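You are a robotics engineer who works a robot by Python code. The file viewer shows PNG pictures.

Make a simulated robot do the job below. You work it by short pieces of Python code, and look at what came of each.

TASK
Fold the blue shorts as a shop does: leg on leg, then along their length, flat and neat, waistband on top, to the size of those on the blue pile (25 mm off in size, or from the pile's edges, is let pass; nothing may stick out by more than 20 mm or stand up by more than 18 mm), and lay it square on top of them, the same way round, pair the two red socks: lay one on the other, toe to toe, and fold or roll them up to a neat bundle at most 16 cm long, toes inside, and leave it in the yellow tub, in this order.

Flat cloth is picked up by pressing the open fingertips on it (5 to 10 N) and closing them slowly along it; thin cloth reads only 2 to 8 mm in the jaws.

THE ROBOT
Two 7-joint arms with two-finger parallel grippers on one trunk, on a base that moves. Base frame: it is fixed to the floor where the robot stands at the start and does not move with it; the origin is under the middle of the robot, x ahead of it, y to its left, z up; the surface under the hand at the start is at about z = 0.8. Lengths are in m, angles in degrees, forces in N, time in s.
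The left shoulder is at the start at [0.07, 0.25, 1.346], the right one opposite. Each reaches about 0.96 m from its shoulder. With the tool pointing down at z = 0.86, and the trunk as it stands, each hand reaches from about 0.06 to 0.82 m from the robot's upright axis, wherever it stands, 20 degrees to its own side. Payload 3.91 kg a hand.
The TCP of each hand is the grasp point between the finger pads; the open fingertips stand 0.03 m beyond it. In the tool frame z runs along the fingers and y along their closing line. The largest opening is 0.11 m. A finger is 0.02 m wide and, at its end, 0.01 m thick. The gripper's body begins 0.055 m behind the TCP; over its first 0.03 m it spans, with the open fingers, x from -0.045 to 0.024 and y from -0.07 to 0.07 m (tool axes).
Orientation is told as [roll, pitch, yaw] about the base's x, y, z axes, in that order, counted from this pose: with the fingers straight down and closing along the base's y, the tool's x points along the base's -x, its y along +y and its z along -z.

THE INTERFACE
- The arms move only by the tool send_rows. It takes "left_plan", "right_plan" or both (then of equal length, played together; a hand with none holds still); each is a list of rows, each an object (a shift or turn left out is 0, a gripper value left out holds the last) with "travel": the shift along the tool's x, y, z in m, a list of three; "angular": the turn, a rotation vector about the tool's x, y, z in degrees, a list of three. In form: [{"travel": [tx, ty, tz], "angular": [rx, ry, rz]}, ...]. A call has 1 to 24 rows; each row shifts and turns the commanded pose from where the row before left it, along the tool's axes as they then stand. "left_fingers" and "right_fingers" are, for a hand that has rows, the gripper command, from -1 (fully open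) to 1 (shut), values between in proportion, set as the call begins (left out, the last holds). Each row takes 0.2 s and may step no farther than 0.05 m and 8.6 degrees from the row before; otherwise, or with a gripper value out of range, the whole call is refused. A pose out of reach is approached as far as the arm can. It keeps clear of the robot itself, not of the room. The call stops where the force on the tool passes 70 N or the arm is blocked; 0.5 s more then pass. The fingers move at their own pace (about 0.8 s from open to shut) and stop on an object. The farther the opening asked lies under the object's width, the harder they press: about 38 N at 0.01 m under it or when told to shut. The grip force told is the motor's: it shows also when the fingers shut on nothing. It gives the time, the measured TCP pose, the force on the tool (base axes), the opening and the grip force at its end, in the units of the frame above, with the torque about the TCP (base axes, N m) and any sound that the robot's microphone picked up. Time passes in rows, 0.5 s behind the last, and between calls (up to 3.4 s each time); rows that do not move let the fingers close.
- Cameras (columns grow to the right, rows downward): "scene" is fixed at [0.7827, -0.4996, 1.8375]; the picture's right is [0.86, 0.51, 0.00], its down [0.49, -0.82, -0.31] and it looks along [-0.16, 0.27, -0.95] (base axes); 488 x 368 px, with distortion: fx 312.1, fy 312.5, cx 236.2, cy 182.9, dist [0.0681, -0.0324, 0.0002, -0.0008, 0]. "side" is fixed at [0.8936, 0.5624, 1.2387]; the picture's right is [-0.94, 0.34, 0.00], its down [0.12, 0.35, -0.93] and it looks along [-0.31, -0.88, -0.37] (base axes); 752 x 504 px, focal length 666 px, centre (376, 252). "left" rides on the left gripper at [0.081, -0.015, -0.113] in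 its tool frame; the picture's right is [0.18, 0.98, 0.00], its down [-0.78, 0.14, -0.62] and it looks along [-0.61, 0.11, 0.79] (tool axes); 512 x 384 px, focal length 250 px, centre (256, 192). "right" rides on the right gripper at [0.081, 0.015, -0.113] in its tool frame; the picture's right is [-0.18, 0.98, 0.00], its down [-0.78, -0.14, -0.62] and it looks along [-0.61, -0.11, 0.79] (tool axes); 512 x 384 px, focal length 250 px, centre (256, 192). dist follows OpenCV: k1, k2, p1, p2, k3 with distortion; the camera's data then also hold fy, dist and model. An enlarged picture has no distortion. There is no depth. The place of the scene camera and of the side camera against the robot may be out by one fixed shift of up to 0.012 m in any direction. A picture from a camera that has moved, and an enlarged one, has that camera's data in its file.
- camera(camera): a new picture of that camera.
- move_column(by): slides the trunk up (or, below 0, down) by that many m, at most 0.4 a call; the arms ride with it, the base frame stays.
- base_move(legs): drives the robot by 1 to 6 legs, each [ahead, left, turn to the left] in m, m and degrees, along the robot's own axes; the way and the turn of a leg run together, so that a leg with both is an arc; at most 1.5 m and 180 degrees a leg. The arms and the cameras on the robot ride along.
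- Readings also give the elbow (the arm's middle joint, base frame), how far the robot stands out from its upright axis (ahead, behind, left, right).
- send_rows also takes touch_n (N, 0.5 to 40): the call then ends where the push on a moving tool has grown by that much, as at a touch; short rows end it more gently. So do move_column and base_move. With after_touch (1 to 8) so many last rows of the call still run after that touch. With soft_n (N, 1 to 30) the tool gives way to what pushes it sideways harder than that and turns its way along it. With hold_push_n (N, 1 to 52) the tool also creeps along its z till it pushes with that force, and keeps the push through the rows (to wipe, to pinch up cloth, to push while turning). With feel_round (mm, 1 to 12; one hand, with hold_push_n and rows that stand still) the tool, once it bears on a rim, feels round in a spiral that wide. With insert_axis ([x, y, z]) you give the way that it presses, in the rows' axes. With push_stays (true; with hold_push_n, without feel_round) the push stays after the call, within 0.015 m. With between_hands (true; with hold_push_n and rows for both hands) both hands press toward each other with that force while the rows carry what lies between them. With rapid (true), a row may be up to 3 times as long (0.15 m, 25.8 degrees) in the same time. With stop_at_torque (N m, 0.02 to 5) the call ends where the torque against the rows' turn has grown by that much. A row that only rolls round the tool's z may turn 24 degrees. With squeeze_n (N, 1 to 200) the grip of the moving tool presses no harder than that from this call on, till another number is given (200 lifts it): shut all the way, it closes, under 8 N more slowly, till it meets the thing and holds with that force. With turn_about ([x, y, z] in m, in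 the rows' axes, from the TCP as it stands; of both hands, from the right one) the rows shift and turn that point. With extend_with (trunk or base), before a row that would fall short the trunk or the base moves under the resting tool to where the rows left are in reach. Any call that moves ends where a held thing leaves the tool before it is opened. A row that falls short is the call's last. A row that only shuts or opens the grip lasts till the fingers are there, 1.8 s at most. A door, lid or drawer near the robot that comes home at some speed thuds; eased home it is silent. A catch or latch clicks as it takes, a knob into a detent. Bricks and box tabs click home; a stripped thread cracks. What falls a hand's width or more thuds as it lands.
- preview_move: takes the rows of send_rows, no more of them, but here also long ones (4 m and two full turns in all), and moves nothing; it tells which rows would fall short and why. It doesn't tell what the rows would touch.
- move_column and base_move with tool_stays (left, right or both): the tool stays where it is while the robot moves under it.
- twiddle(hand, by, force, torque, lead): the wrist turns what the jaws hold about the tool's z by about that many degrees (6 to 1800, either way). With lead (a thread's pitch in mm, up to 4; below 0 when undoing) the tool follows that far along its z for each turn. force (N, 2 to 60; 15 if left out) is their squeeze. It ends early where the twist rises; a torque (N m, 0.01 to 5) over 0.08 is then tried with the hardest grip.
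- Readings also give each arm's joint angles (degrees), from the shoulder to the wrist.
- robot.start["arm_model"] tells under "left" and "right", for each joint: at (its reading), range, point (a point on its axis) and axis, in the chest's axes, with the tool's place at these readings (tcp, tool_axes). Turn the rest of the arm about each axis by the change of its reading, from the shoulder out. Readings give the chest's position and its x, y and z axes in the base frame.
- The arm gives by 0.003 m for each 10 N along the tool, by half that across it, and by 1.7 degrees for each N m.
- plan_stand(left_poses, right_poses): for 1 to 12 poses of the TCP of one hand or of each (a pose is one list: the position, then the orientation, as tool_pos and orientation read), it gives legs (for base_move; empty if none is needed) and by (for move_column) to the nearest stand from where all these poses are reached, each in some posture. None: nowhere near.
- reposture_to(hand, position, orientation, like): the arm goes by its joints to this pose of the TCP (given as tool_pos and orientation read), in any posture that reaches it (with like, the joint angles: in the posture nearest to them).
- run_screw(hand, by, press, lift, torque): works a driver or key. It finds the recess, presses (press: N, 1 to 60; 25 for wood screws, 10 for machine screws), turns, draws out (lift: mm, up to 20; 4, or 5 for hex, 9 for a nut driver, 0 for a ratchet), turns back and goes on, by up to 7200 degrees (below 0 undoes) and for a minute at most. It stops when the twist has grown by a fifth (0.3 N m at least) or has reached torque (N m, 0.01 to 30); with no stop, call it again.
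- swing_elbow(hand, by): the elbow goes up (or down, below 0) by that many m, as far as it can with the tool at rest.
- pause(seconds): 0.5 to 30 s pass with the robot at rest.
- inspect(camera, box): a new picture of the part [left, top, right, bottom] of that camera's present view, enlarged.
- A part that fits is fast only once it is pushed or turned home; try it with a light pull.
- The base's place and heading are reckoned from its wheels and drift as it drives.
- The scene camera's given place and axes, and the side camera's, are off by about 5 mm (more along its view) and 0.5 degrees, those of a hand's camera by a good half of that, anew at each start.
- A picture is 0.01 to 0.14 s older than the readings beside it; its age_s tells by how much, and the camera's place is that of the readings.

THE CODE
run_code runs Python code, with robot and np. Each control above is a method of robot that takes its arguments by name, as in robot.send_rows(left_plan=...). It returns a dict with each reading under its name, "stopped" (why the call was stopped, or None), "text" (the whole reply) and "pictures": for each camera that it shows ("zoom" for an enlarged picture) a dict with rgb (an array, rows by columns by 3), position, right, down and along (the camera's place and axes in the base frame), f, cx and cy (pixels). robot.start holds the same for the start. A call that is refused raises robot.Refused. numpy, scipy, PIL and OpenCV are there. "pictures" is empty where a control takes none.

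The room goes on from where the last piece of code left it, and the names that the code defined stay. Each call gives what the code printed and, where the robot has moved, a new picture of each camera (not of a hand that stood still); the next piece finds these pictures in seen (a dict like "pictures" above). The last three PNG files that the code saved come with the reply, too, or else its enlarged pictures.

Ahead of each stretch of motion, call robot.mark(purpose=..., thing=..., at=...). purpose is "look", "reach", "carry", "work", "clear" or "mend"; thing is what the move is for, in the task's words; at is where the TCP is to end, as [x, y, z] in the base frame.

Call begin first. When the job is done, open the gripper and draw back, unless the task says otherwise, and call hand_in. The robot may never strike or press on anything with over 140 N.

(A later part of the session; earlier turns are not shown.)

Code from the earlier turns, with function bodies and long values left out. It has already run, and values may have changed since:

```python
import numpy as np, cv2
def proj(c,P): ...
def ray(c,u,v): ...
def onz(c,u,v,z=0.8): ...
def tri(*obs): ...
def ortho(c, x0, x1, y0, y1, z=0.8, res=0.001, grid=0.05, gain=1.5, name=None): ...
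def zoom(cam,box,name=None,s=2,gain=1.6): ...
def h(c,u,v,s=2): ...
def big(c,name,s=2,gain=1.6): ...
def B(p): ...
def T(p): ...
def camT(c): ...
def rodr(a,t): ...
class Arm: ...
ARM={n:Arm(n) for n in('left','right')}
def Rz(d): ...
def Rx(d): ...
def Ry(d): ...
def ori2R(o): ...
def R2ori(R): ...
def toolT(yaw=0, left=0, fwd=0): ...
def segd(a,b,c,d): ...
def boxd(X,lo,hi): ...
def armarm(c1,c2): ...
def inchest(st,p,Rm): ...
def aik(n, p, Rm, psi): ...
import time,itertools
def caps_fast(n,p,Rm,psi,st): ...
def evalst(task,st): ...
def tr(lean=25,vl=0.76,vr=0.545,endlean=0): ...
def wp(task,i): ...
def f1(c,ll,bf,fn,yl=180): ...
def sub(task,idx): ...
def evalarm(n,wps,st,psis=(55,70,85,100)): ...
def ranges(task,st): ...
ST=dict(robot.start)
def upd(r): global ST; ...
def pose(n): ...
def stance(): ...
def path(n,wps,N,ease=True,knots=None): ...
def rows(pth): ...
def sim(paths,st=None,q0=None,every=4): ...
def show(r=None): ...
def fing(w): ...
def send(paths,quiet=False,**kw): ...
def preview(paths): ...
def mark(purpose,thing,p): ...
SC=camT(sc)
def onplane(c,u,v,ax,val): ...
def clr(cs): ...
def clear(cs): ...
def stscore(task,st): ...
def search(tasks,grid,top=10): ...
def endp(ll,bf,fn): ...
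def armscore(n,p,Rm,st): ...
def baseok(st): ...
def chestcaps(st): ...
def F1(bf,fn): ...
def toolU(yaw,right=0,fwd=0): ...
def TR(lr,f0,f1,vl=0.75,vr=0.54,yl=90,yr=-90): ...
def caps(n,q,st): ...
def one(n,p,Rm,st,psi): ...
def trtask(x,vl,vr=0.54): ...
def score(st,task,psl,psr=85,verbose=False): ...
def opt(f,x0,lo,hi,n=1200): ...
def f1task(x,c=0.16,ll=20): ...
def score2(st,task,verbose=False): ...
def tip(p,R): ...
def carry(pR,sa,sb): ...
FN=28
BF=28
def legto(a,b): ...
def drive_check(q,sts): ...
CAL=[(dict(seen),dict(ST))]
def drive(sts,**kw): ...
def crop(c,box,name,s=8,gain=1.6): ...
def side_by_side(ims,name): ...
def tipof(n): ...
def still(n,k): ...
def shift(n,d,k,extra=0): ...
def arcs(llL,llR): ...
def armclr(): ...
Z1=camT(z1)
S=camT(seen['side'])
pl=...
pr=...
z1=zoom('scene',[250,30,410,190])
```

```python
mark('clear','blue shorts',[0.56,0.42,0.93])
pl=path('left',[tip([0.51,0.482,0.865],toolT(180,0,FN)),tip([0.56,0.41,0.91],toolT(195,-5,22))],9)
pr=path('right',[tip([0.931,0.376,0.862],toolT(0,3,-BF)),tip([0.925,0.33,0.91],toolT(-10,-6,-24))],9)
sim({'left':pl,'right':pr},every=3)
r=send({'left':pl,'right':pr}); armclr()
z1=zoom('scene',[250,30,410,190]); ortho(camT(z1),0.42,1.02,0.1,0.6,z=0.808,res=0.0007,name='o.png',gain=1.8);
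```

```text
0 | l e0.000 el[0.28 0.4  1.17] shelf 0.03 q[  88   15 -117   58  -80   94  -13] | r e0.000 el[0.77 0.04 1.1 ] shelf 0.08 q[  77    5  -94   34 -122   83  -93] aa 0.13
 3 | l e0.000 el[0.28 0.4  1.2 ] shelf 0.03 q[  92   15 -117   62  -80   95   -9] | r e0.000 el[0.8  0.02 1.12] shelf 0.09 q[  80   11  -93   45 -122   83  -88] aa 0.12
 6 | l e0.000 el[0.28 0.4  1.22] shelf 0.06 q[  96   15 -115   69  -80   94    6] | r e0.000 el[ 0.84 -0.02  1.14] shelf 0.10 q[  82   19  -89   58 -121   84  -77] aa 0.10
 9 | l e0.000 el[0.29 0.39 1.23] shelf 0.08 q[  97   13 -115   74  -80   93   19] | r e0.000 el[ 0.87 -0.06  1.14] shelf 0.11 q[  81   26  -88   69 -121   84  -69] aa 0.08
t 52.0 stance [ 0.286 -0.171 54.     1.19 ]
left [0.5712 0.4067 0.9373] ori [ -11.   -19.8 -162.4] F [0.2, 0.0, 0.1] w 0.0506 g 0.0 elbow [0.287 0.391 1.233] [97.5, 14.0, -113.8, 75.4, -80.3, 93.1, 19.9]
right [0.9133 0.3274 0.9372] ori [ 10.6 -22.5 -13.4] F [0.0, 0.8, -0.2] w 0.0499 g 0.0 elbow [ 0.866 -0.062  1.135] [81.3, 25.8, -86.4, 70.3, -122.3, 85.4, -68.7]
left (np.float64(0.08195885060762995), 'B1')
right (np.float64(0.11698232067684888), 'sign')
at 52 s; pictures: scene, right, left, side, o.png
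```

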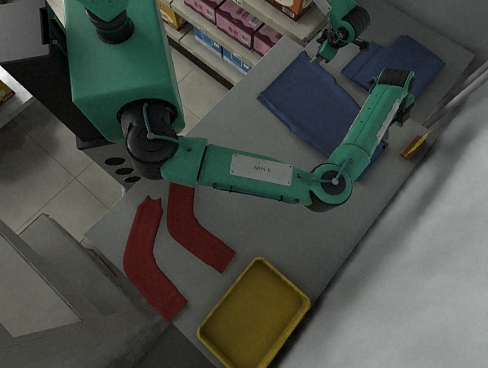

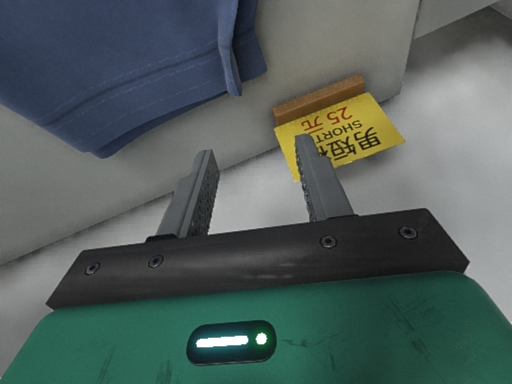

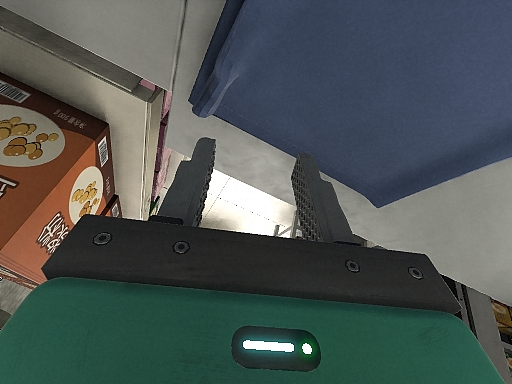

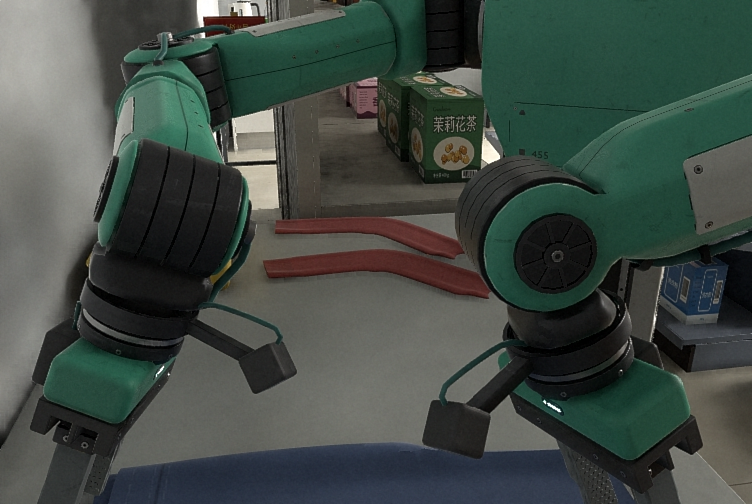

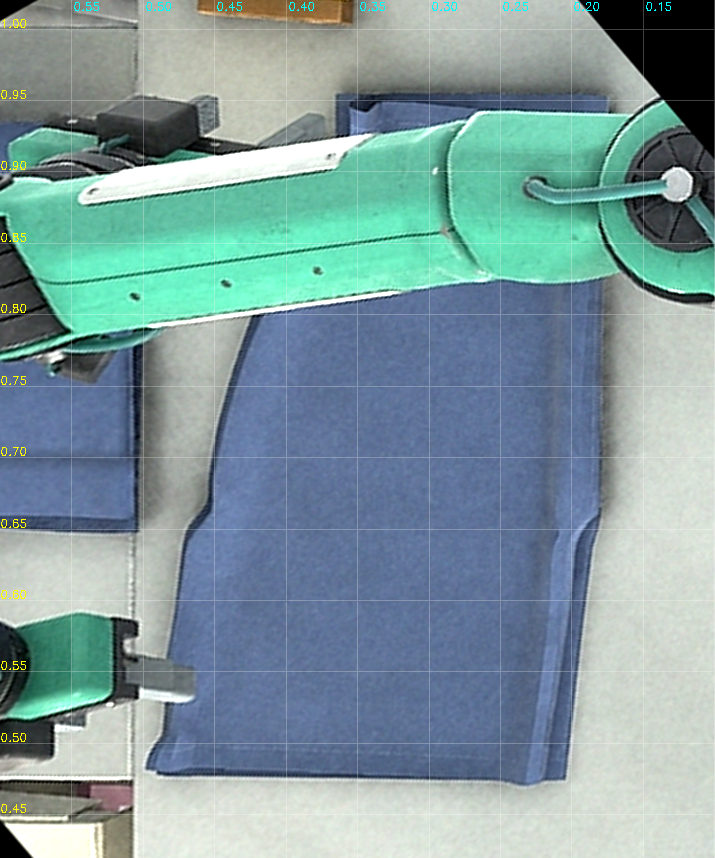

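```python
Rd=camT(seen['right']);Ld=camT(seen['left'])
z1=zoom('right',[170,10,290,110],'z1.png',2,1.7); z2=zoom('left',[165,30,275,125],'z2.png',2,1.7); z3=zoom('right',[0,50,240,180],'z3.png',2,1.7)
```

```text
at 52 s; pictures: z1.png, z2.png, z3.png
```

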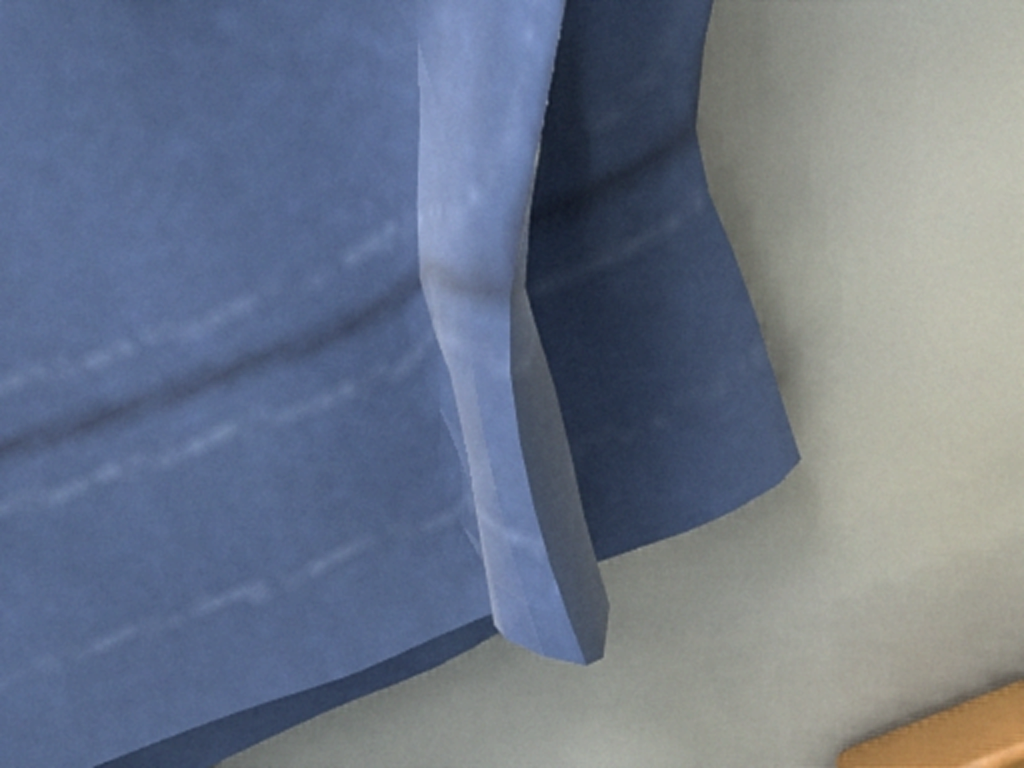

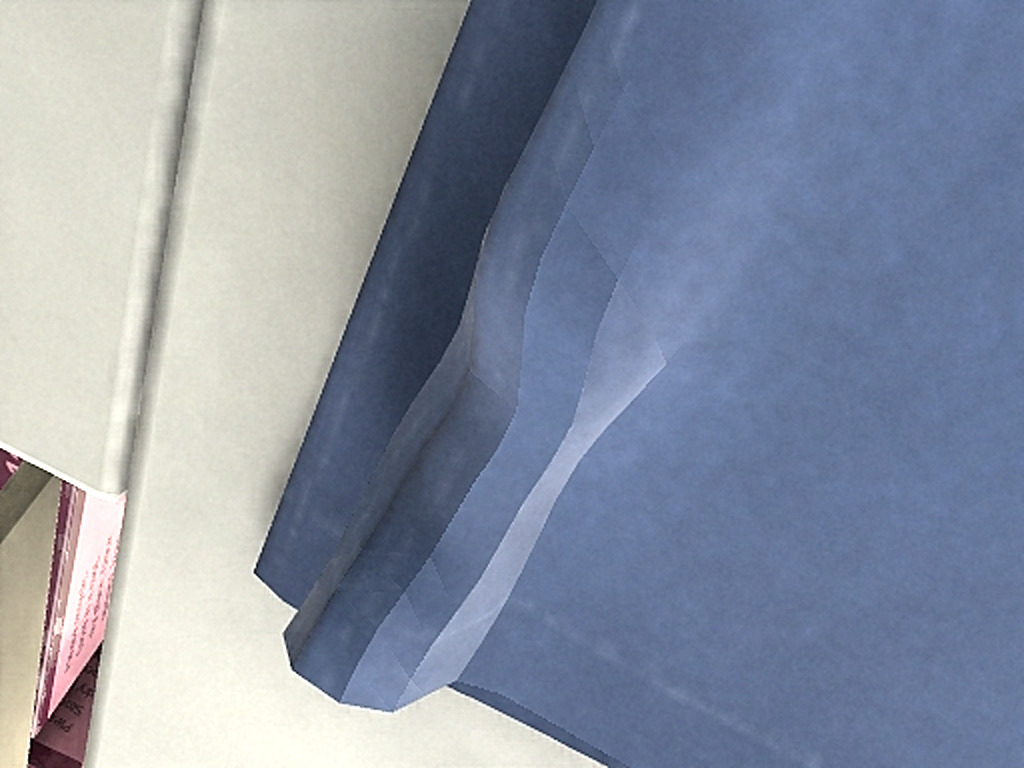

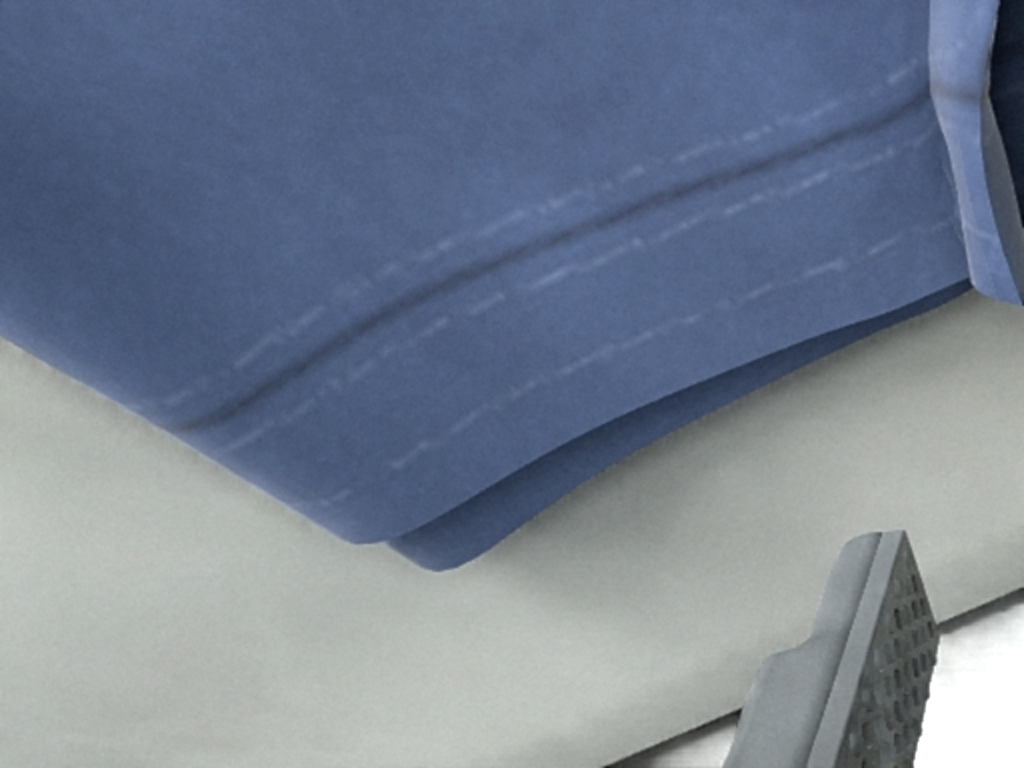

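```python
print('card top',tri((Rd,405,141),h(SC,1089,317,2.5)),tri((Rd,296,182),h(SC,1012,392,2.5)))
print('sign base',onz(Rd,274,108,0.82),onz(Rd,363,75,0.82))
Z1=camT(z1);Z3=camT(z3)
print('upturn tip',onz(Z1,295,331,0.835),onz(Z1,295,331,0.825),'low corner',onz(Z1,400,230,0.805),'fold corner',onz(Z3,218,285,0.81),onz(Z3,178,271,0.82))
for px in [(50,105),(0,58),(0,130)]: print('floor thing',onz(SC,*px,0),onz(SC,*px,0.15))
def f2task(x):
    st=tuple(x[:4]); d,lrl,lrr=x[4:7]; st2=(st[0]-d,)+st[1:]
    def both(u,z,f,vl=0.335,vr=0.195): return {'left':[tip([u,vl,z],toolU(-90,lrl,f))],'right':[tip([u,vr,z],toolU(-90,lrr,f))]}
    u1=0.66+d/2
    return [(st,both(0.925,0.805,3)),(st,both(u1,1.045-d/2,0)),(st2,both(0.42,0.835,-22)),(st2,both(0.375,0.83,-5)),(st2,both(0.635,0.81,3,0.40,0.215))]
def sc3(x,verbose=False):
    s=9
    for st,task in f2task(x):
        if verbose: print(np.round(st,2),end=' ')
        s=min(s,score2(st,task,verbose))
    return s
t=time.time()
x,b=opt(sc3,[0.30,-0.19,25,1.19,0.28,15,40],[0.2,-0.25,5,1.15,0.15,0,20],[0.35,0,45,1.3,0.3,25,45],350)
print(b,np.round(x,3)); sc3(x,True); print(time.time()-t)
```

```text
card top (array([1.0301, 0.4622, 0.8814]), [0.0028646150041082646, 0.0028646150041080703]) (array([1.02  , 0.3345, 0.8707]), [0.01741850423505209, 0.017418504235052173])
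sign base [0.978  0.3539 0.82  ] [0.9858 0.4436 0.82  ]
upturn tip [0.9365 0.3306 0.835 ] [0.9444 0.3296 0.825 ] low corner [0.9469 0.3605 0.805 ] fold corner [0.9544 0.1691 0.81  ] [0.9308 0.1723 0.82  ]
floor thing [-0.822  -0.2848  0.    ] [-0.685  -0.2909  0.15  ]
floor thing [-1.3618 -0.2668  0.    ] [-1.1807 -0.2743  0.15  ]
floor thing [-0.9116 -0.6059  0.    ] [-0.7673 -0.5858  0.15  ]
0.025014567781789995 [ 0.283 -0.22  12.357  1.176  0.274 22.243 45.   ]
[ 0.28 -0.22 12.36  1.18] 0 L 85 [  73.   33.  -82.   57. -122.   88.  103.] 0.025 [0.58 0.31 1.07] R 85 [ 72. -14. -94.  30. -63.  42. -51.] 0.06 aa 0.035
[ 0.28 -0.22 12.36  1.18] 0 L 100 [  94.   55. -105.   95. -108.   89.  120.] 0.064 [0.47 0.4  1.19] R 85 [  79.   -2.  -92.   74. -100.   40.   -1.] 0.077 aa 0.035
[ 0.01 -0.22 12.36  1.18] 0 L 85 [  31.   72.  -48.  121. -142.   80.  130.] 0.026 [0.02 0.42 1.06] R 85 [  72.   -6. -102.   89. -151.   48.   33.] 0.106 aa 0.035
[ 0.01 -0.22 12.36  1.18] 0 L 85 [  37.   71.  -53.  119. -131.   93.  122.] 0.027 [0.03 0.43 1.07] R 85 [  72.   -6. -102.   90. -136.   42.   35.] 0.106 aa 0.035
[ 0.01 -0.22 12.36  1.18] 0 L 85 [  72.   37.  -81.   54. -123.   86.   97.] 0.136 [0.28 0.33 1.08] R 85 [ 72. -16. -94.  30. -64.  41. -48.] 0.112 aa 0.077
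20.667969226837158
at 52 s; pictures: none, as the robot has not moved
```

```python
for x in ([0.29,-0.215,16,1.19,0.22,22,45],[0.29,-0.215,20,1.19,0.22,20,42]):
    print(sc3(x,True))
```

```text
[ 0.29 -0.22 16.    1.19] 0 L 85 [  73.   27.  -84.   53. -122.   86.  102.] 0.025 [0.58 0.3  1.08] R 85 [ 71.  -6. -94.  41. -69.  38. -43.] 0.06 aa 0.036
[ 0.29 -0.22 16.    1.19] 0 L 100 [  96.   53. -106.   99. -107.   90.  121.] 0.053 [0.44 0.41 1.21] R 85 [  79.    3.  -92.   84. -108.   42.   12.] 0.09 aa 0.036
[ 0.07 -0.22 16.    1.19] 0 L 85 [  20.   72.  -41.  126. -146.   79.  129.] 0.022 [0.02 0.42 1.07] R 100 [  81.  -10. -115.   96. -157.   51.   56.] 0.092 aa 0.036
[ 0.07 -0.22 16.    1.19] 0 L 85 [  27.   72.  -47.  125. -135.   92.  123.] 0.021 [0.03 0.43 1.07] R 85 [  71.   -6. -105.   97. -147.   48.   48.] 0.092 aa 0.036
[ 0.07 -0.22 16.    1.19] 0 L 85 [  69.   40.  -80.   66. -124.   87.  102.] 0.1 [0.28 0.36 1.08] R 85 [ 71.  -4. -96.  55. -84.  33. -23.] 0.092 aa 0.078
0.020989646036257026
[ 0.29 -0.22 20.    1.19] 0 L 85 [  74.   19.  -85.   45. -120.   84.   98.] 0.021 [0.57 0.28 1.09] R 85 [ 72.   0. -92.  47. -76.  39. -35.] 0.06 aa 0.035
[ 0.29 -0.22 20.    1.19] 0 L 100 [  95.   47. -104.   95. -105.   88.  119.] 0.059 [0.44 0.41 1.21] R 85 [  80.    7.  -91.   87. -109.   46.   14.] 0.099 aa 0.035
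[ 0.07 -0.22 20.    1.19] 0 L 85 [  36.   69.  -56.  123. -143.   77.  128.] 0.022 [0.01 0.43 1.07] R 100 [  82.   -7. -114.   98. -153.   55.   56.] 0.1 aa 0.035
[ 0.07 -0.22 20.    1.19] 0 L 85 [  42.   69.  -61.  122. -132.   91.  122.] 0.022 [0.03 0.43 1.08] R 85 [  72.   -3. -104.   99. -145.   51.   48.] 0.1 aa 0.035
[ 0.07 -0.22 20.    1.19] 0 L 85 [  72.   34.  -82.   61. -122.   86.   99.] 0.113 [0.28 0.35 1.08] R 85 [ 72.   1. -94.  60. -90.  36. -16.] 0.1 aa 0.077
0.02134523040436248
at 52 s; pictures: none, as the robot has not moved
```

```python
def caps(n,q,st):
    x,Rc,P,A=ARM[n].fk(q); Rs=Rz(st[2]); o=np.array([st[0],st[1],st[3]])
    w=lambda p:Rs@p+o
    cam=x+Rc@np.array([0.081,-0.015 if n=='left' else 0.015,-0.113]); m=P[3]+0.4*(P[5]-P[3])
    return [(w(P[1]),w(P[3]),0.06),(w(P[3]),w(m),0.055),(w(m),w(P[5]),0.046),(w(P[5]),w(x-0.09*Rc[:,2]),0.046),(w(x-0.075*Rc[:,2]-0.045*Rc[:,1]),w(x-0.075*Rc[:,2]+0.045*Rc[:,1]),0.035),(w(cam),w(cam),0.03),(w(P[3]),w(P[3]),0.075)]
A2=(0.29,-0.215,17,1.19); LRL=20; LRR=42
UL=toolU(-90,LRL,0);UR=toolU(-90,LRR,0)
pl=path('left',[tip([0.74,0.36,0.90],UL)],14); pr=path('right',[tip([0.915,0.19,0.90],UR)],14)
q=sim({'left':pl,'right':pr},every=2); preview({'left':pl,'right':pr})
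def simstay(q,poses,sa,sb,N=6):
    for s in np.linspace(0,1,N+1):
        st=tuple(np.array(sa)*(1-s)+np.array(sb)*s); o=str(np.round(st,2)); cs={}
        for n in ARM:
            e=0
            if n in poses: q[n],e=ARM[n].ik(*inchest(st,*poses[n]),q[n])
            cs[n]=caps(n,q[n],st); c=clr(cs[n])
            o+=' | %s e%.3f el%s %.3f %s q%s'%(n[0],e,np.round(cs[n][0][1],2),c[0],c[1],np.round(np.degrees(q[n])).astype(int))
        print(o,'aa %.2f'%armarm(cs['left'],cs['right']),baseok(st))
    return q
q=simstay(q,{'left':pl[-1],'right':pr[-1]},stance(),A2)
```

```text
0 | l e0.000 el[0.29 0.39 1.23] shelf 0.08 q[  97   13 -114   74  -80   93   19] | r e0.000 el[ 0.86 -0.06  1.13] shelf 0.11 q[  81   25  -87   69 -122   85  -69] aa 0.08
 2 | l e0.000 el[0.3  0.39 1.23] shelf 0.08 q[  97   12 -113   73  -80   91   26] | r e0.000 el[ 0.87 -0.08  1.13] shelf 0.10 q[  79   29  -84   72 -120   84  -63] aa 0.09
 4 | l e0.000 el[0.31 0.38 1.23] shelf 0.08 q[  96   10 -113   72  -81   87   40] | r e0.000 el[ 0.89 -0.12  1.11] shelf 0.10 q[  76   34  -79   78 -117   81  -52] aa 0.11
 6 | l e0.000 el[0.32 0.37 1.23] shelf 0.09 q[  96    8 -112   71  -83   83   54] | r e0.000 el[ 0.9  -0.16  1.1 ] shelf 0.09 q[  72   40  -74   84 -113   77  -41] aa 0.11
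 8 | l e0.000 el[0.34 0.36 1.23] shelf 0.10 q[  96    6 -113   70  -85   80   68] | r e0.000 el[ 0.91 -0.21  1.09] shelf 0.09 q[  67   46  -69   90 -111   71  -29] aa 0.12
10 | l e0.000 el[0.36 0.35 1.23] shelf 0.11 q[  96    2 -113   69  -88   77   83] | r e0.000 el[ 0.91 -0.26  1.08] shelf 0.08 q[  62   52  -65   95 -109   63  -18] aa 0.14
12 | l e0.000 el[0.38 0.33 1.23] shelf 0.13 q[  96   -2 -114   66  -91   75   98] | r e0.000 el[ 0.91 -0.3   1.07] shelf 0.08 q[  55   58  -62  100 -108   54   -6] aa 0.15
14 | l e0.000 el[0.39 0.32 1.23] shelf 0.14 q[  96   -4 -115   64  -93   75  106] | r e0.000 el[ 0.9  -0.33  1.07] shelf 0.08 q[  52   61  -60  103 -109   48    1] aa 0.15
left_plan max step 0.015 m 6.7 deg
right_plan max step 0.013 m 7.9 deg
every row is in reach
[ 0.29 -0.17 54.    1.19] | l e0.000 el[0.39 0.32 1.23] 0.137 B1 q[  96   -4 -115   64  -93   75  106] | r e0.000 el[ 0.9  -0.33  1.07] 0.075 wall q[  52   61  -60  103 -109   48    1] aa 0.15 True
[ 0.29 -0.18 47.83  1.19] | l e0.000 el[0.4  0.35 1.24] 0.121 B1 q[  98    5 -117   71  -93   74  110] | r e0.000 el[ 0.89 -0.33  1.05] 0.075 wall q[  56   50  -61   97 -110   52   -2] aa 0.15 True
[ 0.29 -0.19 41.67  1.19] | l e0.000 el[0.41 0.36 1.25] 0.108 B1 q[  99   14 -119   78  -94   74  113] | r e0.000 el[ 0.87 -0.32  1.04] 0.075 wall q[  59   40  -63   91 -110   54   -5] aa 0.15 True
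[ 0.29 -0.19 35.5   1.19] | l e0.000 el[0.41 0.38 1.25] 0.099 B1 q[ 101   23 -121   84  -95   74  116] | r e0.000 el[ 0.85 -0.32  1.03] 0.075 wall q[  62   30  -65   84 -109   55   -9] aa 0.15 True
[ 0.29 -0.2  29.33  1.19] | l e0.000 el[0.42 0.39 1.26] 0.093 B1 q[ 103   32 -123   90  -97   73  119] | r e0.000 el[ 0.83 -0.32  1.03] 0.075 wall q[  64   20  -67   76 -108   55  -13] aa 0.15 True
[ 0.29 -0.21 23.17  1.19] | l e0.000 el[0.43 0.4  1.26] 0.087 B1 q[ 106   42 -126   95  -98   74  121] | r e0.000 el[ 0.8  -0.31  1.04] 0.075 wall q[  66    9  -68   67 -106   55  -18] aa 0.15 True
[ 0.29 -0.22 17.    1.19] | l e0.000 el[0.43 0.41 1.26] 0.080 B1 q[ 109   52 -129  100 -101   74  122] | r e0.000 el[ 0.77 -0.3   1.05] 0.075 wall q[  67   -1  -69   57 -104   55  -24] aa 0.15 True
at 52 s; pictures: scene, side
```

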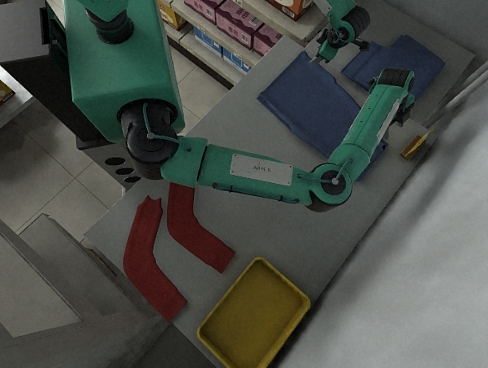

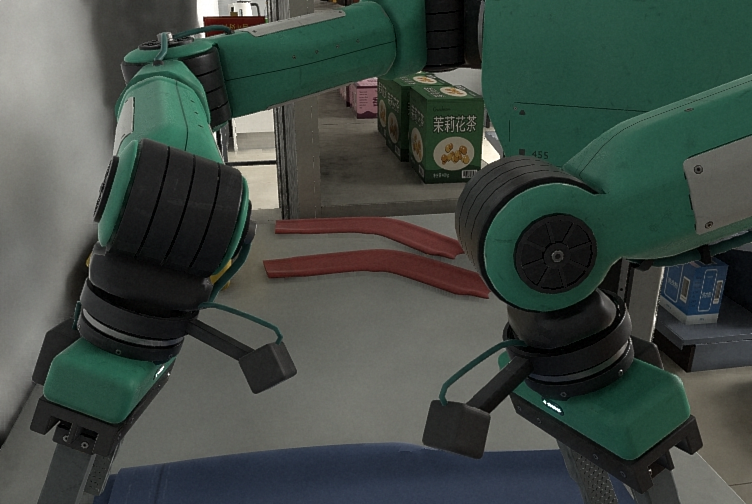

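```python
mark('reach','blue shorts',pr[-1][0])
r=send({'left':pl,'right':pr},left_fingers=fing(0.02),right_fingers=fing(0.06))
PIC1=dict(seen)
CAL.append(({k:robot.camera(camera=k)['pictures'][k] for k in('left','right')},dict(ST)))
r=drive([(A2[0]-0.004,A2[1],A2[2])],tool_stays='both'); armclr()
```

```text
t 55.6 stance [ 0.287 -0.173 54.     1.189]
left [0.7404 0.3493 0.9284] ori [ -0.3  19.9 -90.1] F [-0.3, 0.3, -0.1] w 0.0202 g 0.2 elbow [0.388 0.324 1.23 ] [97.1, -3.4, -115.3, 65.2, -92.4, 74.7, 106.1]
right [0.9164 0.1696 0.9223] ori [ -0.2  41.9 -90. ] F [0.3, 0.5, 0.3] w 0.0598 g 0.2 elbow [ 0.902 -0.33   1.071] [52.1, 61.3, -59.5, 103.6, -108.7, 48.4, 1.6]
legs [[-0.023, -0.037, -37.0]]
t 61.3 stance [ 0.29  -0.214 17.4    1.189]
left [0.7368 0.3543 0.9277] ori [ -0.   20.  -89.9] F [0.0, 0.2, 0.2] w 0.0202 g 0.1 elbow [0.42  0.408 1.266] [110.3, 52.6, -130.3, 100.9, -100.6, 74.1, 121.8]
right [0.9147 0.1746 0.9223] ori [ -0.3  41.9 -89.7] F [0.2, -0.4, 0.2] w 0.0598 g 0.0 elbow [ 0.775 -0.299  1.047] [68.1, -1.1, -69.6, 57.9, -103.8, 55.2, -23.7]
left (np.float64(0.08026421880595981), 'B1')
right (np.float64(0.07873888094151674), 'wall')
at 61 s; pictures: scene, right, left, side
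```

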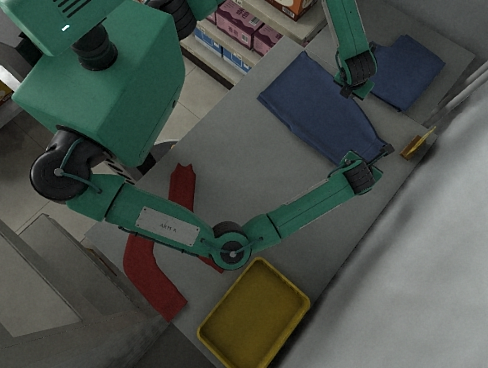

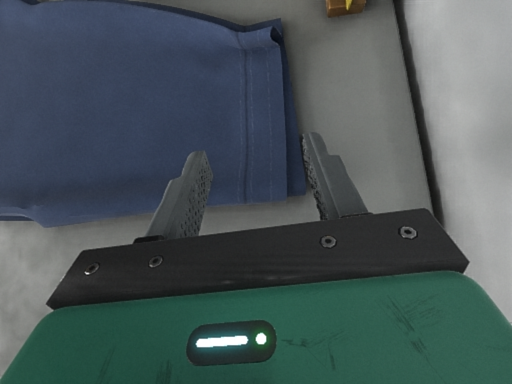

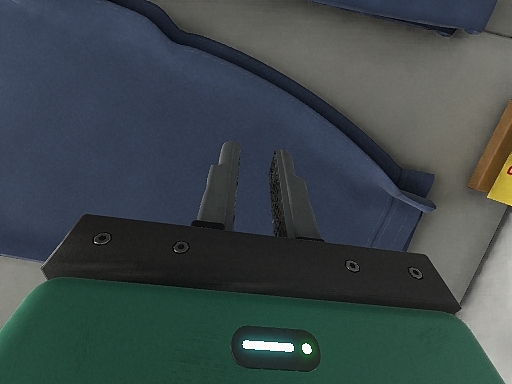

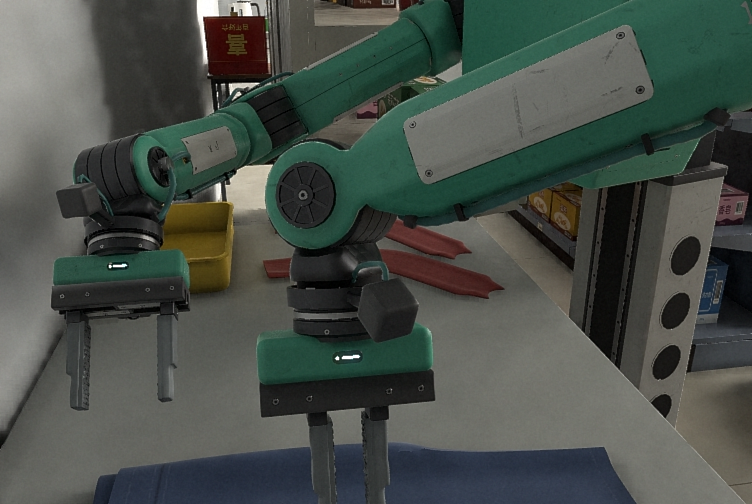

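```python
Le,Re=camT(seen['left']),camT(seen['right'])
z1=zoom('right',[215,0,315,75],'z1.png',2,1.8); z2=zoom('left',[360,150,460,235],'z2.png',2,1.8); z3=zoom('right',[220,140,330,220],'z3.png',2,1.8)
```

```text
at 61 s; pictures: z1.png, z2.png, z3.png
```

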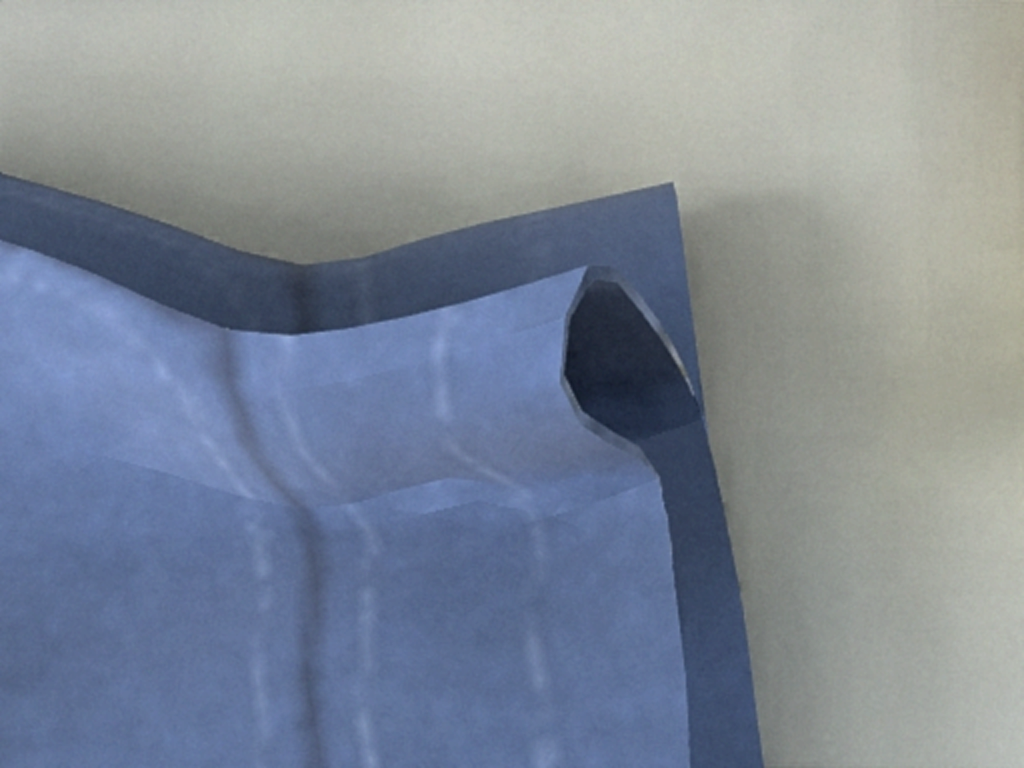

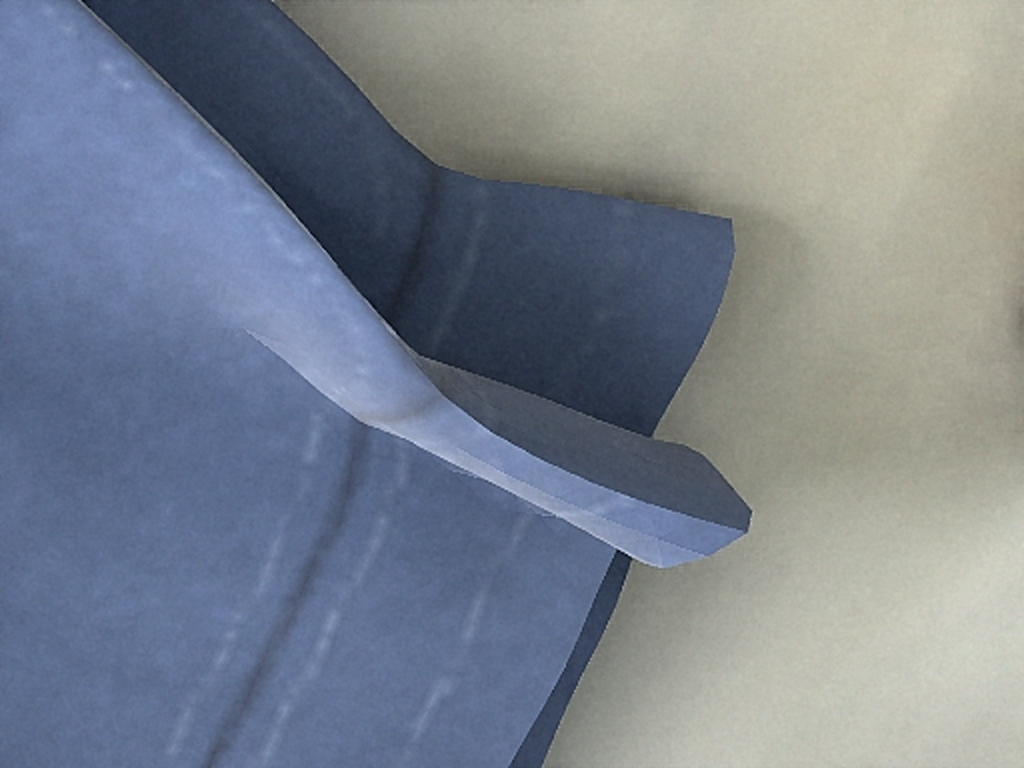

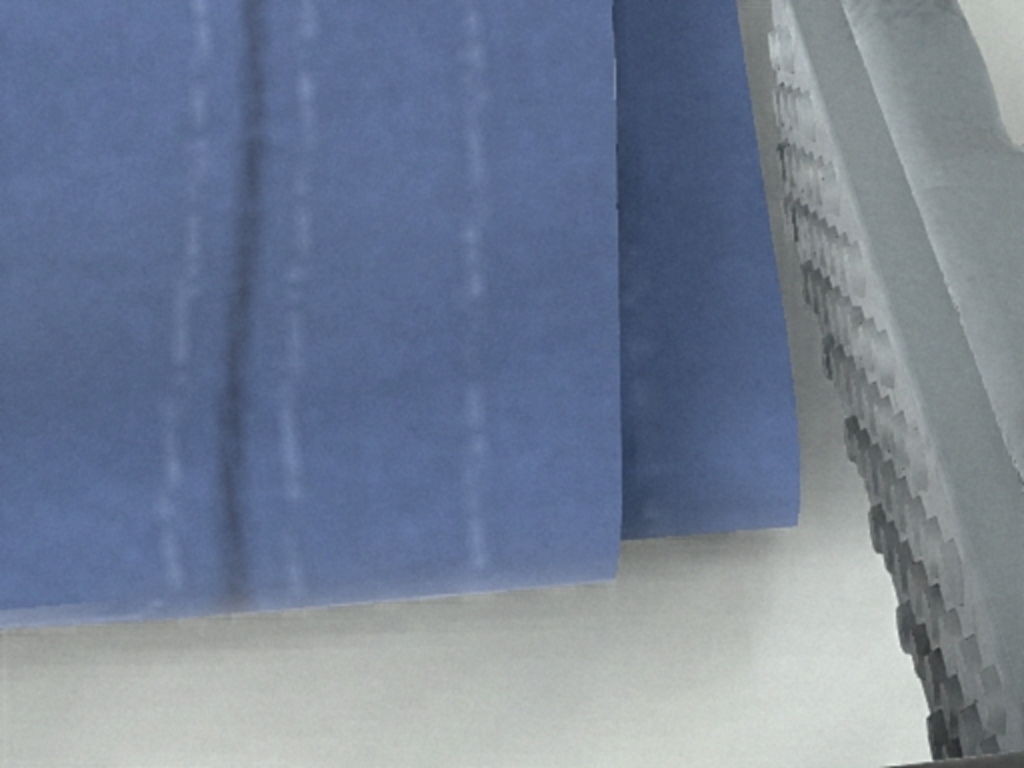

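```python
Z1,Z2,Z3=camT(z1),camT(z2),camT(z3)
print('loop tip',tri(h(Z1,597,268),h(Z2,748,522)))
print('loop base',tri(h(Z1,660,480),h(Z2,617,550)))
print('low corner',tri(h(Z1,673,183),h(Z2,732,220)))
print('low notch',tri(h(Z1,303,265),h(Z2,438,166)))
print('top seamline',tri(h(Z1,228,328),h(Z2,440,398)), tri(h(Z1,303,510),h(Z2,362,420)))
for z in (0.81,0.82): print('fold corner top',onz(Z3,308,289,z),'inner',onz(Z3,399,262,z))
ortho(Re,0.72,1.02,0.12,0.48,z=0.812,res=0.0005,grid=0.02,name='o.png',gain=1.7);
```

```text
loop tip (array([0.9388, 0.3303, 0.8294]), [0.0017210838677104354, 0.001721083867710697])
loop base (array([0.9419, 0.3199, 0.8109]), [0.0030351785399944237, 0.003035178539994297])
low corner (array([0.949 , 0.3606, 0.7989]), [0.001956596570876124, 0.0019565965708761685])
low notch (array([0.9092, 0.3611, 0.7981]), [0.001825125051828695, 0.0018251250518289352])
top seamline (array([0.9027, 0.3377, 0.8217]), [0.002030518480422194, 0.0020305184804222803]) (array([0.9063, 0.3295, 0.8047]), [0.0018755793828051173, 0.0018755793828049848])
fold corner top [0.9296 0.1654 0.81  ] inner [0.9492 0.1685 0.81  ]
fold corner top [0.9296 0.1651 0.82  ] inner [0.9485 0.1681 0.82  ]
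at 61 s; pictures: o.png
```

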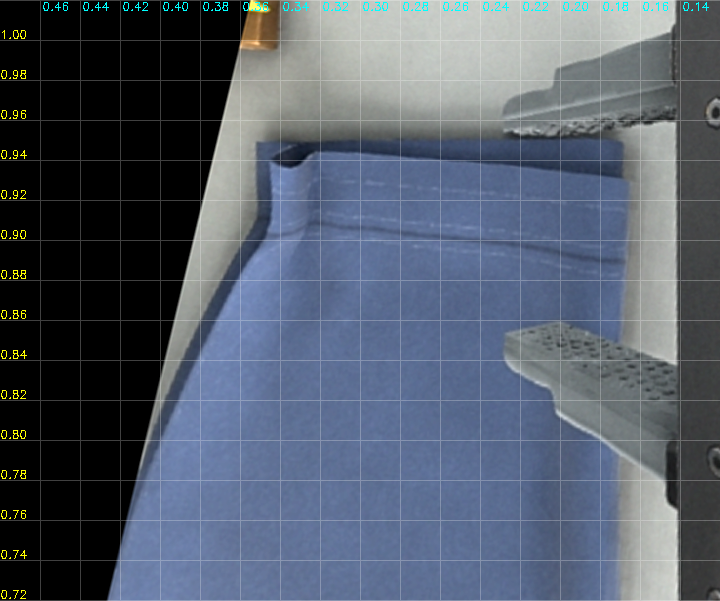

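```python
mark('work','blue shorts',[0.922,0.332,0.84])
pl=path('left',[tip([0.88,0.315,0.865],UL),tip([0.922,0.303,0.828],UL),tip([0.922,0.338,0.815],UL)],16,knots=[0,0.5,0.75,1])
sim({'left':pl},every=8)
r=send({'left':pl})
r=send({'left':still('left',6)},hold_push_n=6); print(tipof('left'))
PRESS=robot.camera(camera='right')['pictures']['right']
pl=path('left',[tip([0.922,0.344,0.835],UL),tip([0.923,0.335,0.86],UL)],5)
r=send({'left':pl})
z1=zoom('right',[195,0,335,105],'z1.png',2,1.8); z2=zoom('left',[186,70,346,200],'z2.png',2,1.8)
```

```text
0 | l e0.000 el[0.42 0.41 1.26] shelf 0.08 q[ 110   52 -130  100 -100   74  122] | r e0.000 el[ 0.78 -0.29  1.05] shelf 0.08 q[  68   -1  -70   58 -104   55  -24] aa 0.15
 8 | l e0.000 el[0.56 0.33 1.23] shelf 0.08 q[  98   30 -125   73  -93   72  117] | r e0.000 el[ 0.78 -0.29  1.05] shelf 0.08 q[  68   -1  -70   58 -104   55  -24] aa 0.01
16 | l e0.000 el[0.59 0.3  1.18] shelf 0.02 q[  90   24 -123   56  -91   68  108] | r e0.000 el[ 0.78 -0.29  1.05] shelf 0.08 q[  68   -1  -70   58 -104   55  -24] aa 0.03
t 65.5 stance [ 0.291 -0.214 17.4    1.188]
left [0.9227 0.3262 0.8443] ori [ -0.   20.1 -89.9] F [0.1, -0.2, 0.5] w 0.0202 g 0.2 elbow [0.583 0.302 1.18 ] [90.3, 25.6, -120.8, 57.6, -93.4, 69.7, 109.1]
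right [0.9146 0.1743 0.9223] ori [ -0.2  42.  -89.8] F [0.3, -0.1, 0.2] w 0.0598 g 0.1 elbow [ 0.775 -0.299  1.046] [68.2, -1.0, -69.7, 58.2, -103.9, 55.3, -23.4]
t 67.2 stance [ 0.291 -0.215 17.4    1.188]
left [0.922  0.3295 0.8332] ori [ -0.   20.  -89.9] F [-0.4, -0.9, 3.1] w 0.0202 g 0.0 elbow [0.585 0.3   1.172] [89.1, 25.3, -120.8, 56.2, -93.5, 68.8, 108.5]
right [0.9144 0.1741 0.9225] ori [ -0.2  42.  -89.7] F [0.4, -0.3, 0.2] w 0.0598 g 0.0 elbow [ 0.775 -0.299  1.046] [68.2, -1.1, -69.7, 58.1, -103.9, 55.3, -23.5]
[0.9219 0.3398 0.805 ]
t 68.6 stance [ 0.291 -0.215 17.4    1.188]
left [0.9234 0.3259 0.8872] ori [ -0.   20.1 -89.9] F [0.0, 0.0, -0.4] w 0.0202 g 0.0 elbow [0.577 0.309 1.203] [93.9, 27.0, -119.7, 60.2, -92.9, 73.1, 108.7]
right [0.9146 0.1742 0.9225] ori [ -0.2  42.  -89.8] F [0.2, -0.4, 0.4] w 0.0598 g 0.1 elbow [ 0.775 -0.299  1.046] [68.2, -1.0, -69.7, 58.2, -103.9, 55.3, -23.4]
at 69 s; pictures: scene, left, side, z1.png, z2.png
```

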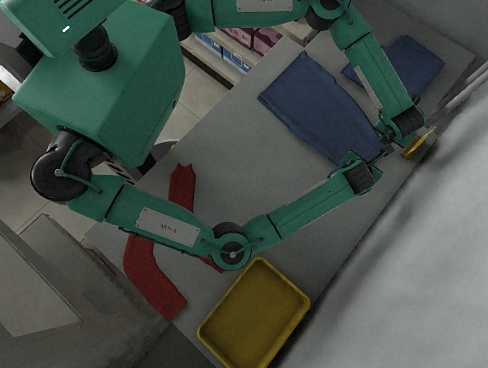

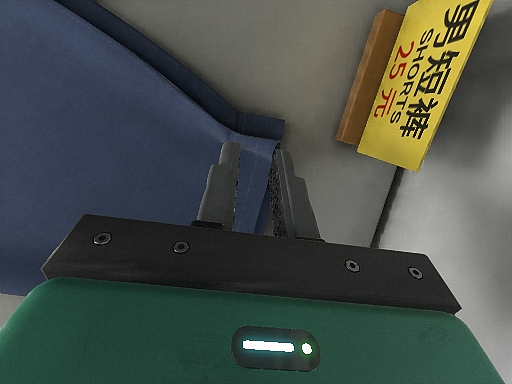

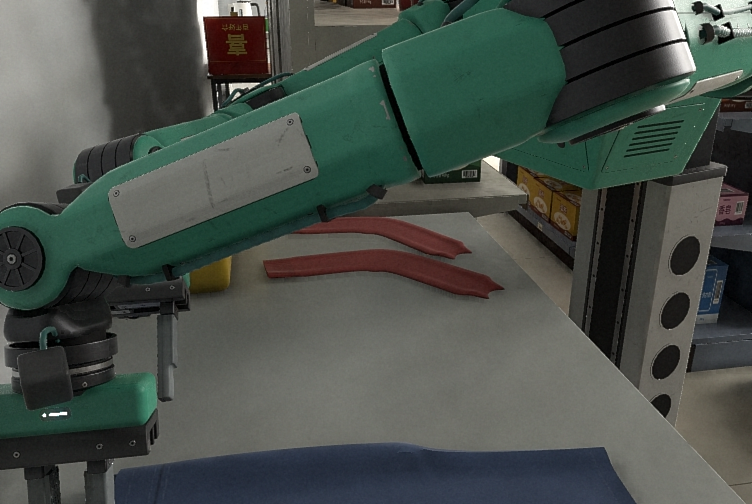

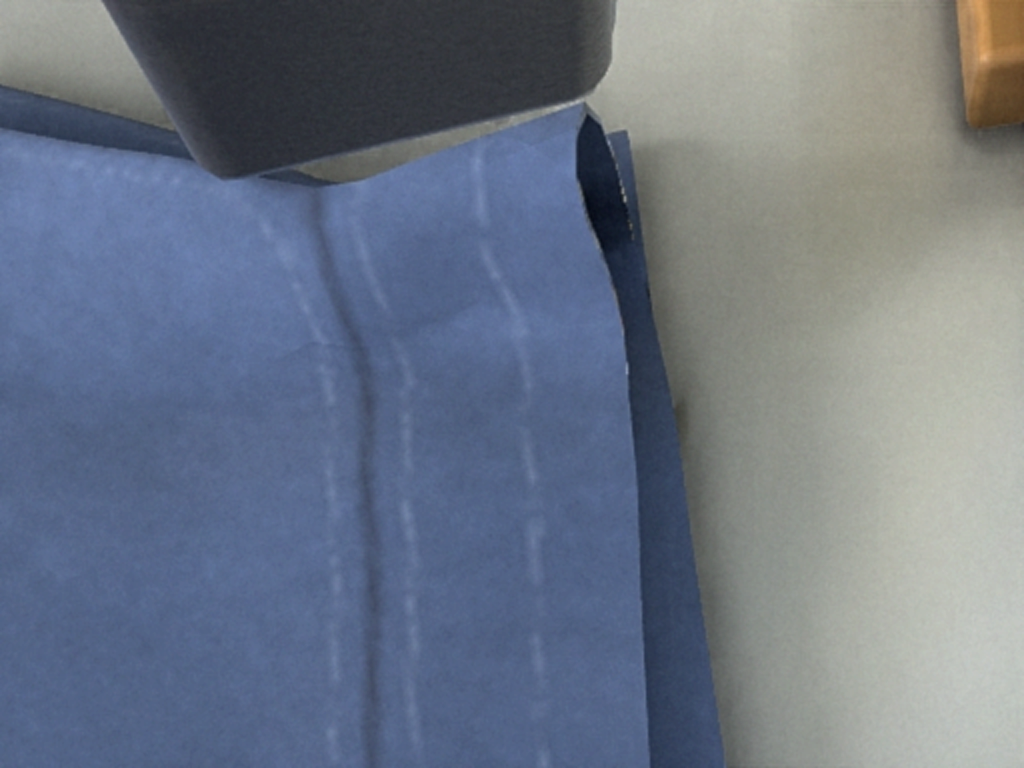

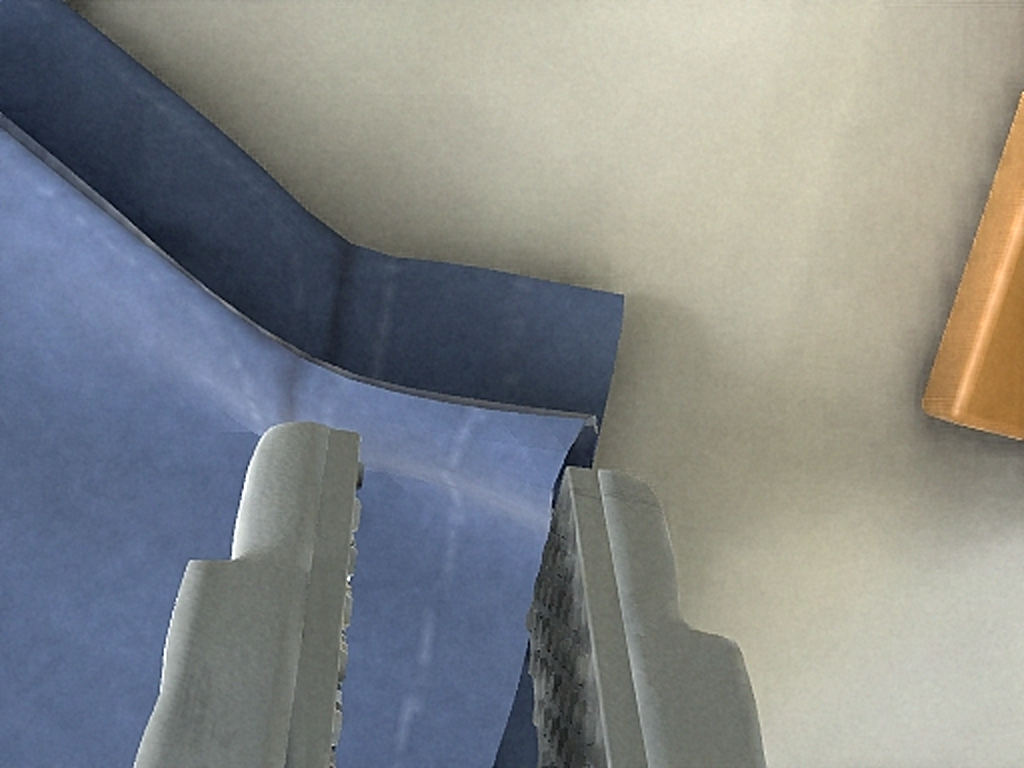

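```python
Z1,Z2=camT(z1),camT(z2); print('loop tip',tri(h(Z1,585,105),h(Z2,592,415)),'low corner',tri(h(Z1,626,131),h(Z2,624,295)))
UL=toolU(-90,LRL,4.5);UR=toolU(-90,LRR,4.5)
gl=tip([0.933,0.333,0.817],UL);gr=tip([0.929,0.195,0.819],UR)
pl=path('left',[gl],7); pr=path('right',[gr],7)
sim({'left':pl,'right':pr},every=7)
mark('reach','blue shorts',gl[0])
r=send({'left':pl,'right':pr},left_fingers=fing(0.044),right_fingers=fing(0.052))
r=send({n:still(n,9) for n in ARM},hold_push_n=7)
print(tipof('left'),tipof('right'))
z1=zoom('right',[176,90,346,220],'z1.png',1.5,1.8); z2=zoom('left',[176,90,346,220],'z2.png',1.5,1.8)
```

```text
loop tip (array([0.9422, 0.3462, 0.8253]), [0.0010219230886776957, 0.0010219230886776155]) low corner (array([0.9485, 0.3616, 0.7993]), [0.001654167932849366, 0.0016541679328497298])
 0 | l e0.000 el[0.58 0.31 1.2 ] shelf 0.04 q[  93   26 -120   59  -93   73  108] | r e0.000 el[ 0.78 -0.3   1.05] shelf 0.08 q[  68   -1  -70   57 -103   55  -24] aa 0.03
 7 | l e0.000 el[0.61 0.27 1.16] shelf 0.02 q[  87   20 -119   47  -90   74  102] | r e0.000 el[ 0.75 -0.27  1.02] shelf 0.06 q[ 63  -6 -67  42 -98  52 -37] aa 0.03
t 71.1 stance [ 0.291 -0.214 17.4    1.188]
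left [0.9354 0.3223 0.8448] ori [ -4.7  19.8 -91.9] F [0.0, 0.1, 0.2] w 0.0442 g 0.1 elbow [0.602 0.277 1.167] [88.3, 21.3, -119.2, 49.0, -90.8, 74.2, 102.6]
right [0.9307 0.1744 0.8423] ori [ -6.1  41.7 -93.9] F [0.3, -0.4, 0.4] w 0.0519 g 0.1 elbow [ 0.753 -0.274  1.02 ] [63.8, -5.6, -68.0, 43.6, -98.2, 52.6, -36.2]
t 73.3 stance [ 0.29  -0.215 17.4    1.188]
left [0.9342 0.3278 0.8302] ori [ -4.8  19.7 -91.9] F [-0.7, -1.5, 7.1] w 0.0444 g 0.5 elbow [0.603 0.275 1.156] [86.5, 20.8, -119.1, 46.7, -90.9, 73.3, 101.4]
right [0.9291 0.187  0.8279] ori [ -6.1  41.7 -93.9] F [0.3, -1.2, 2.3] w 0.0517 g 0.1 elbow [ 0.741 -0.253  1.021] [63.6, -9.1, -67.4, 37.3, -97.1, 51.4, -40.1]
[0.9321 0.338  0.8021] [0.9273 0.207  0.8056]
at 73 s; pictures: scene, right, left, side, z1.png, z2.png
```

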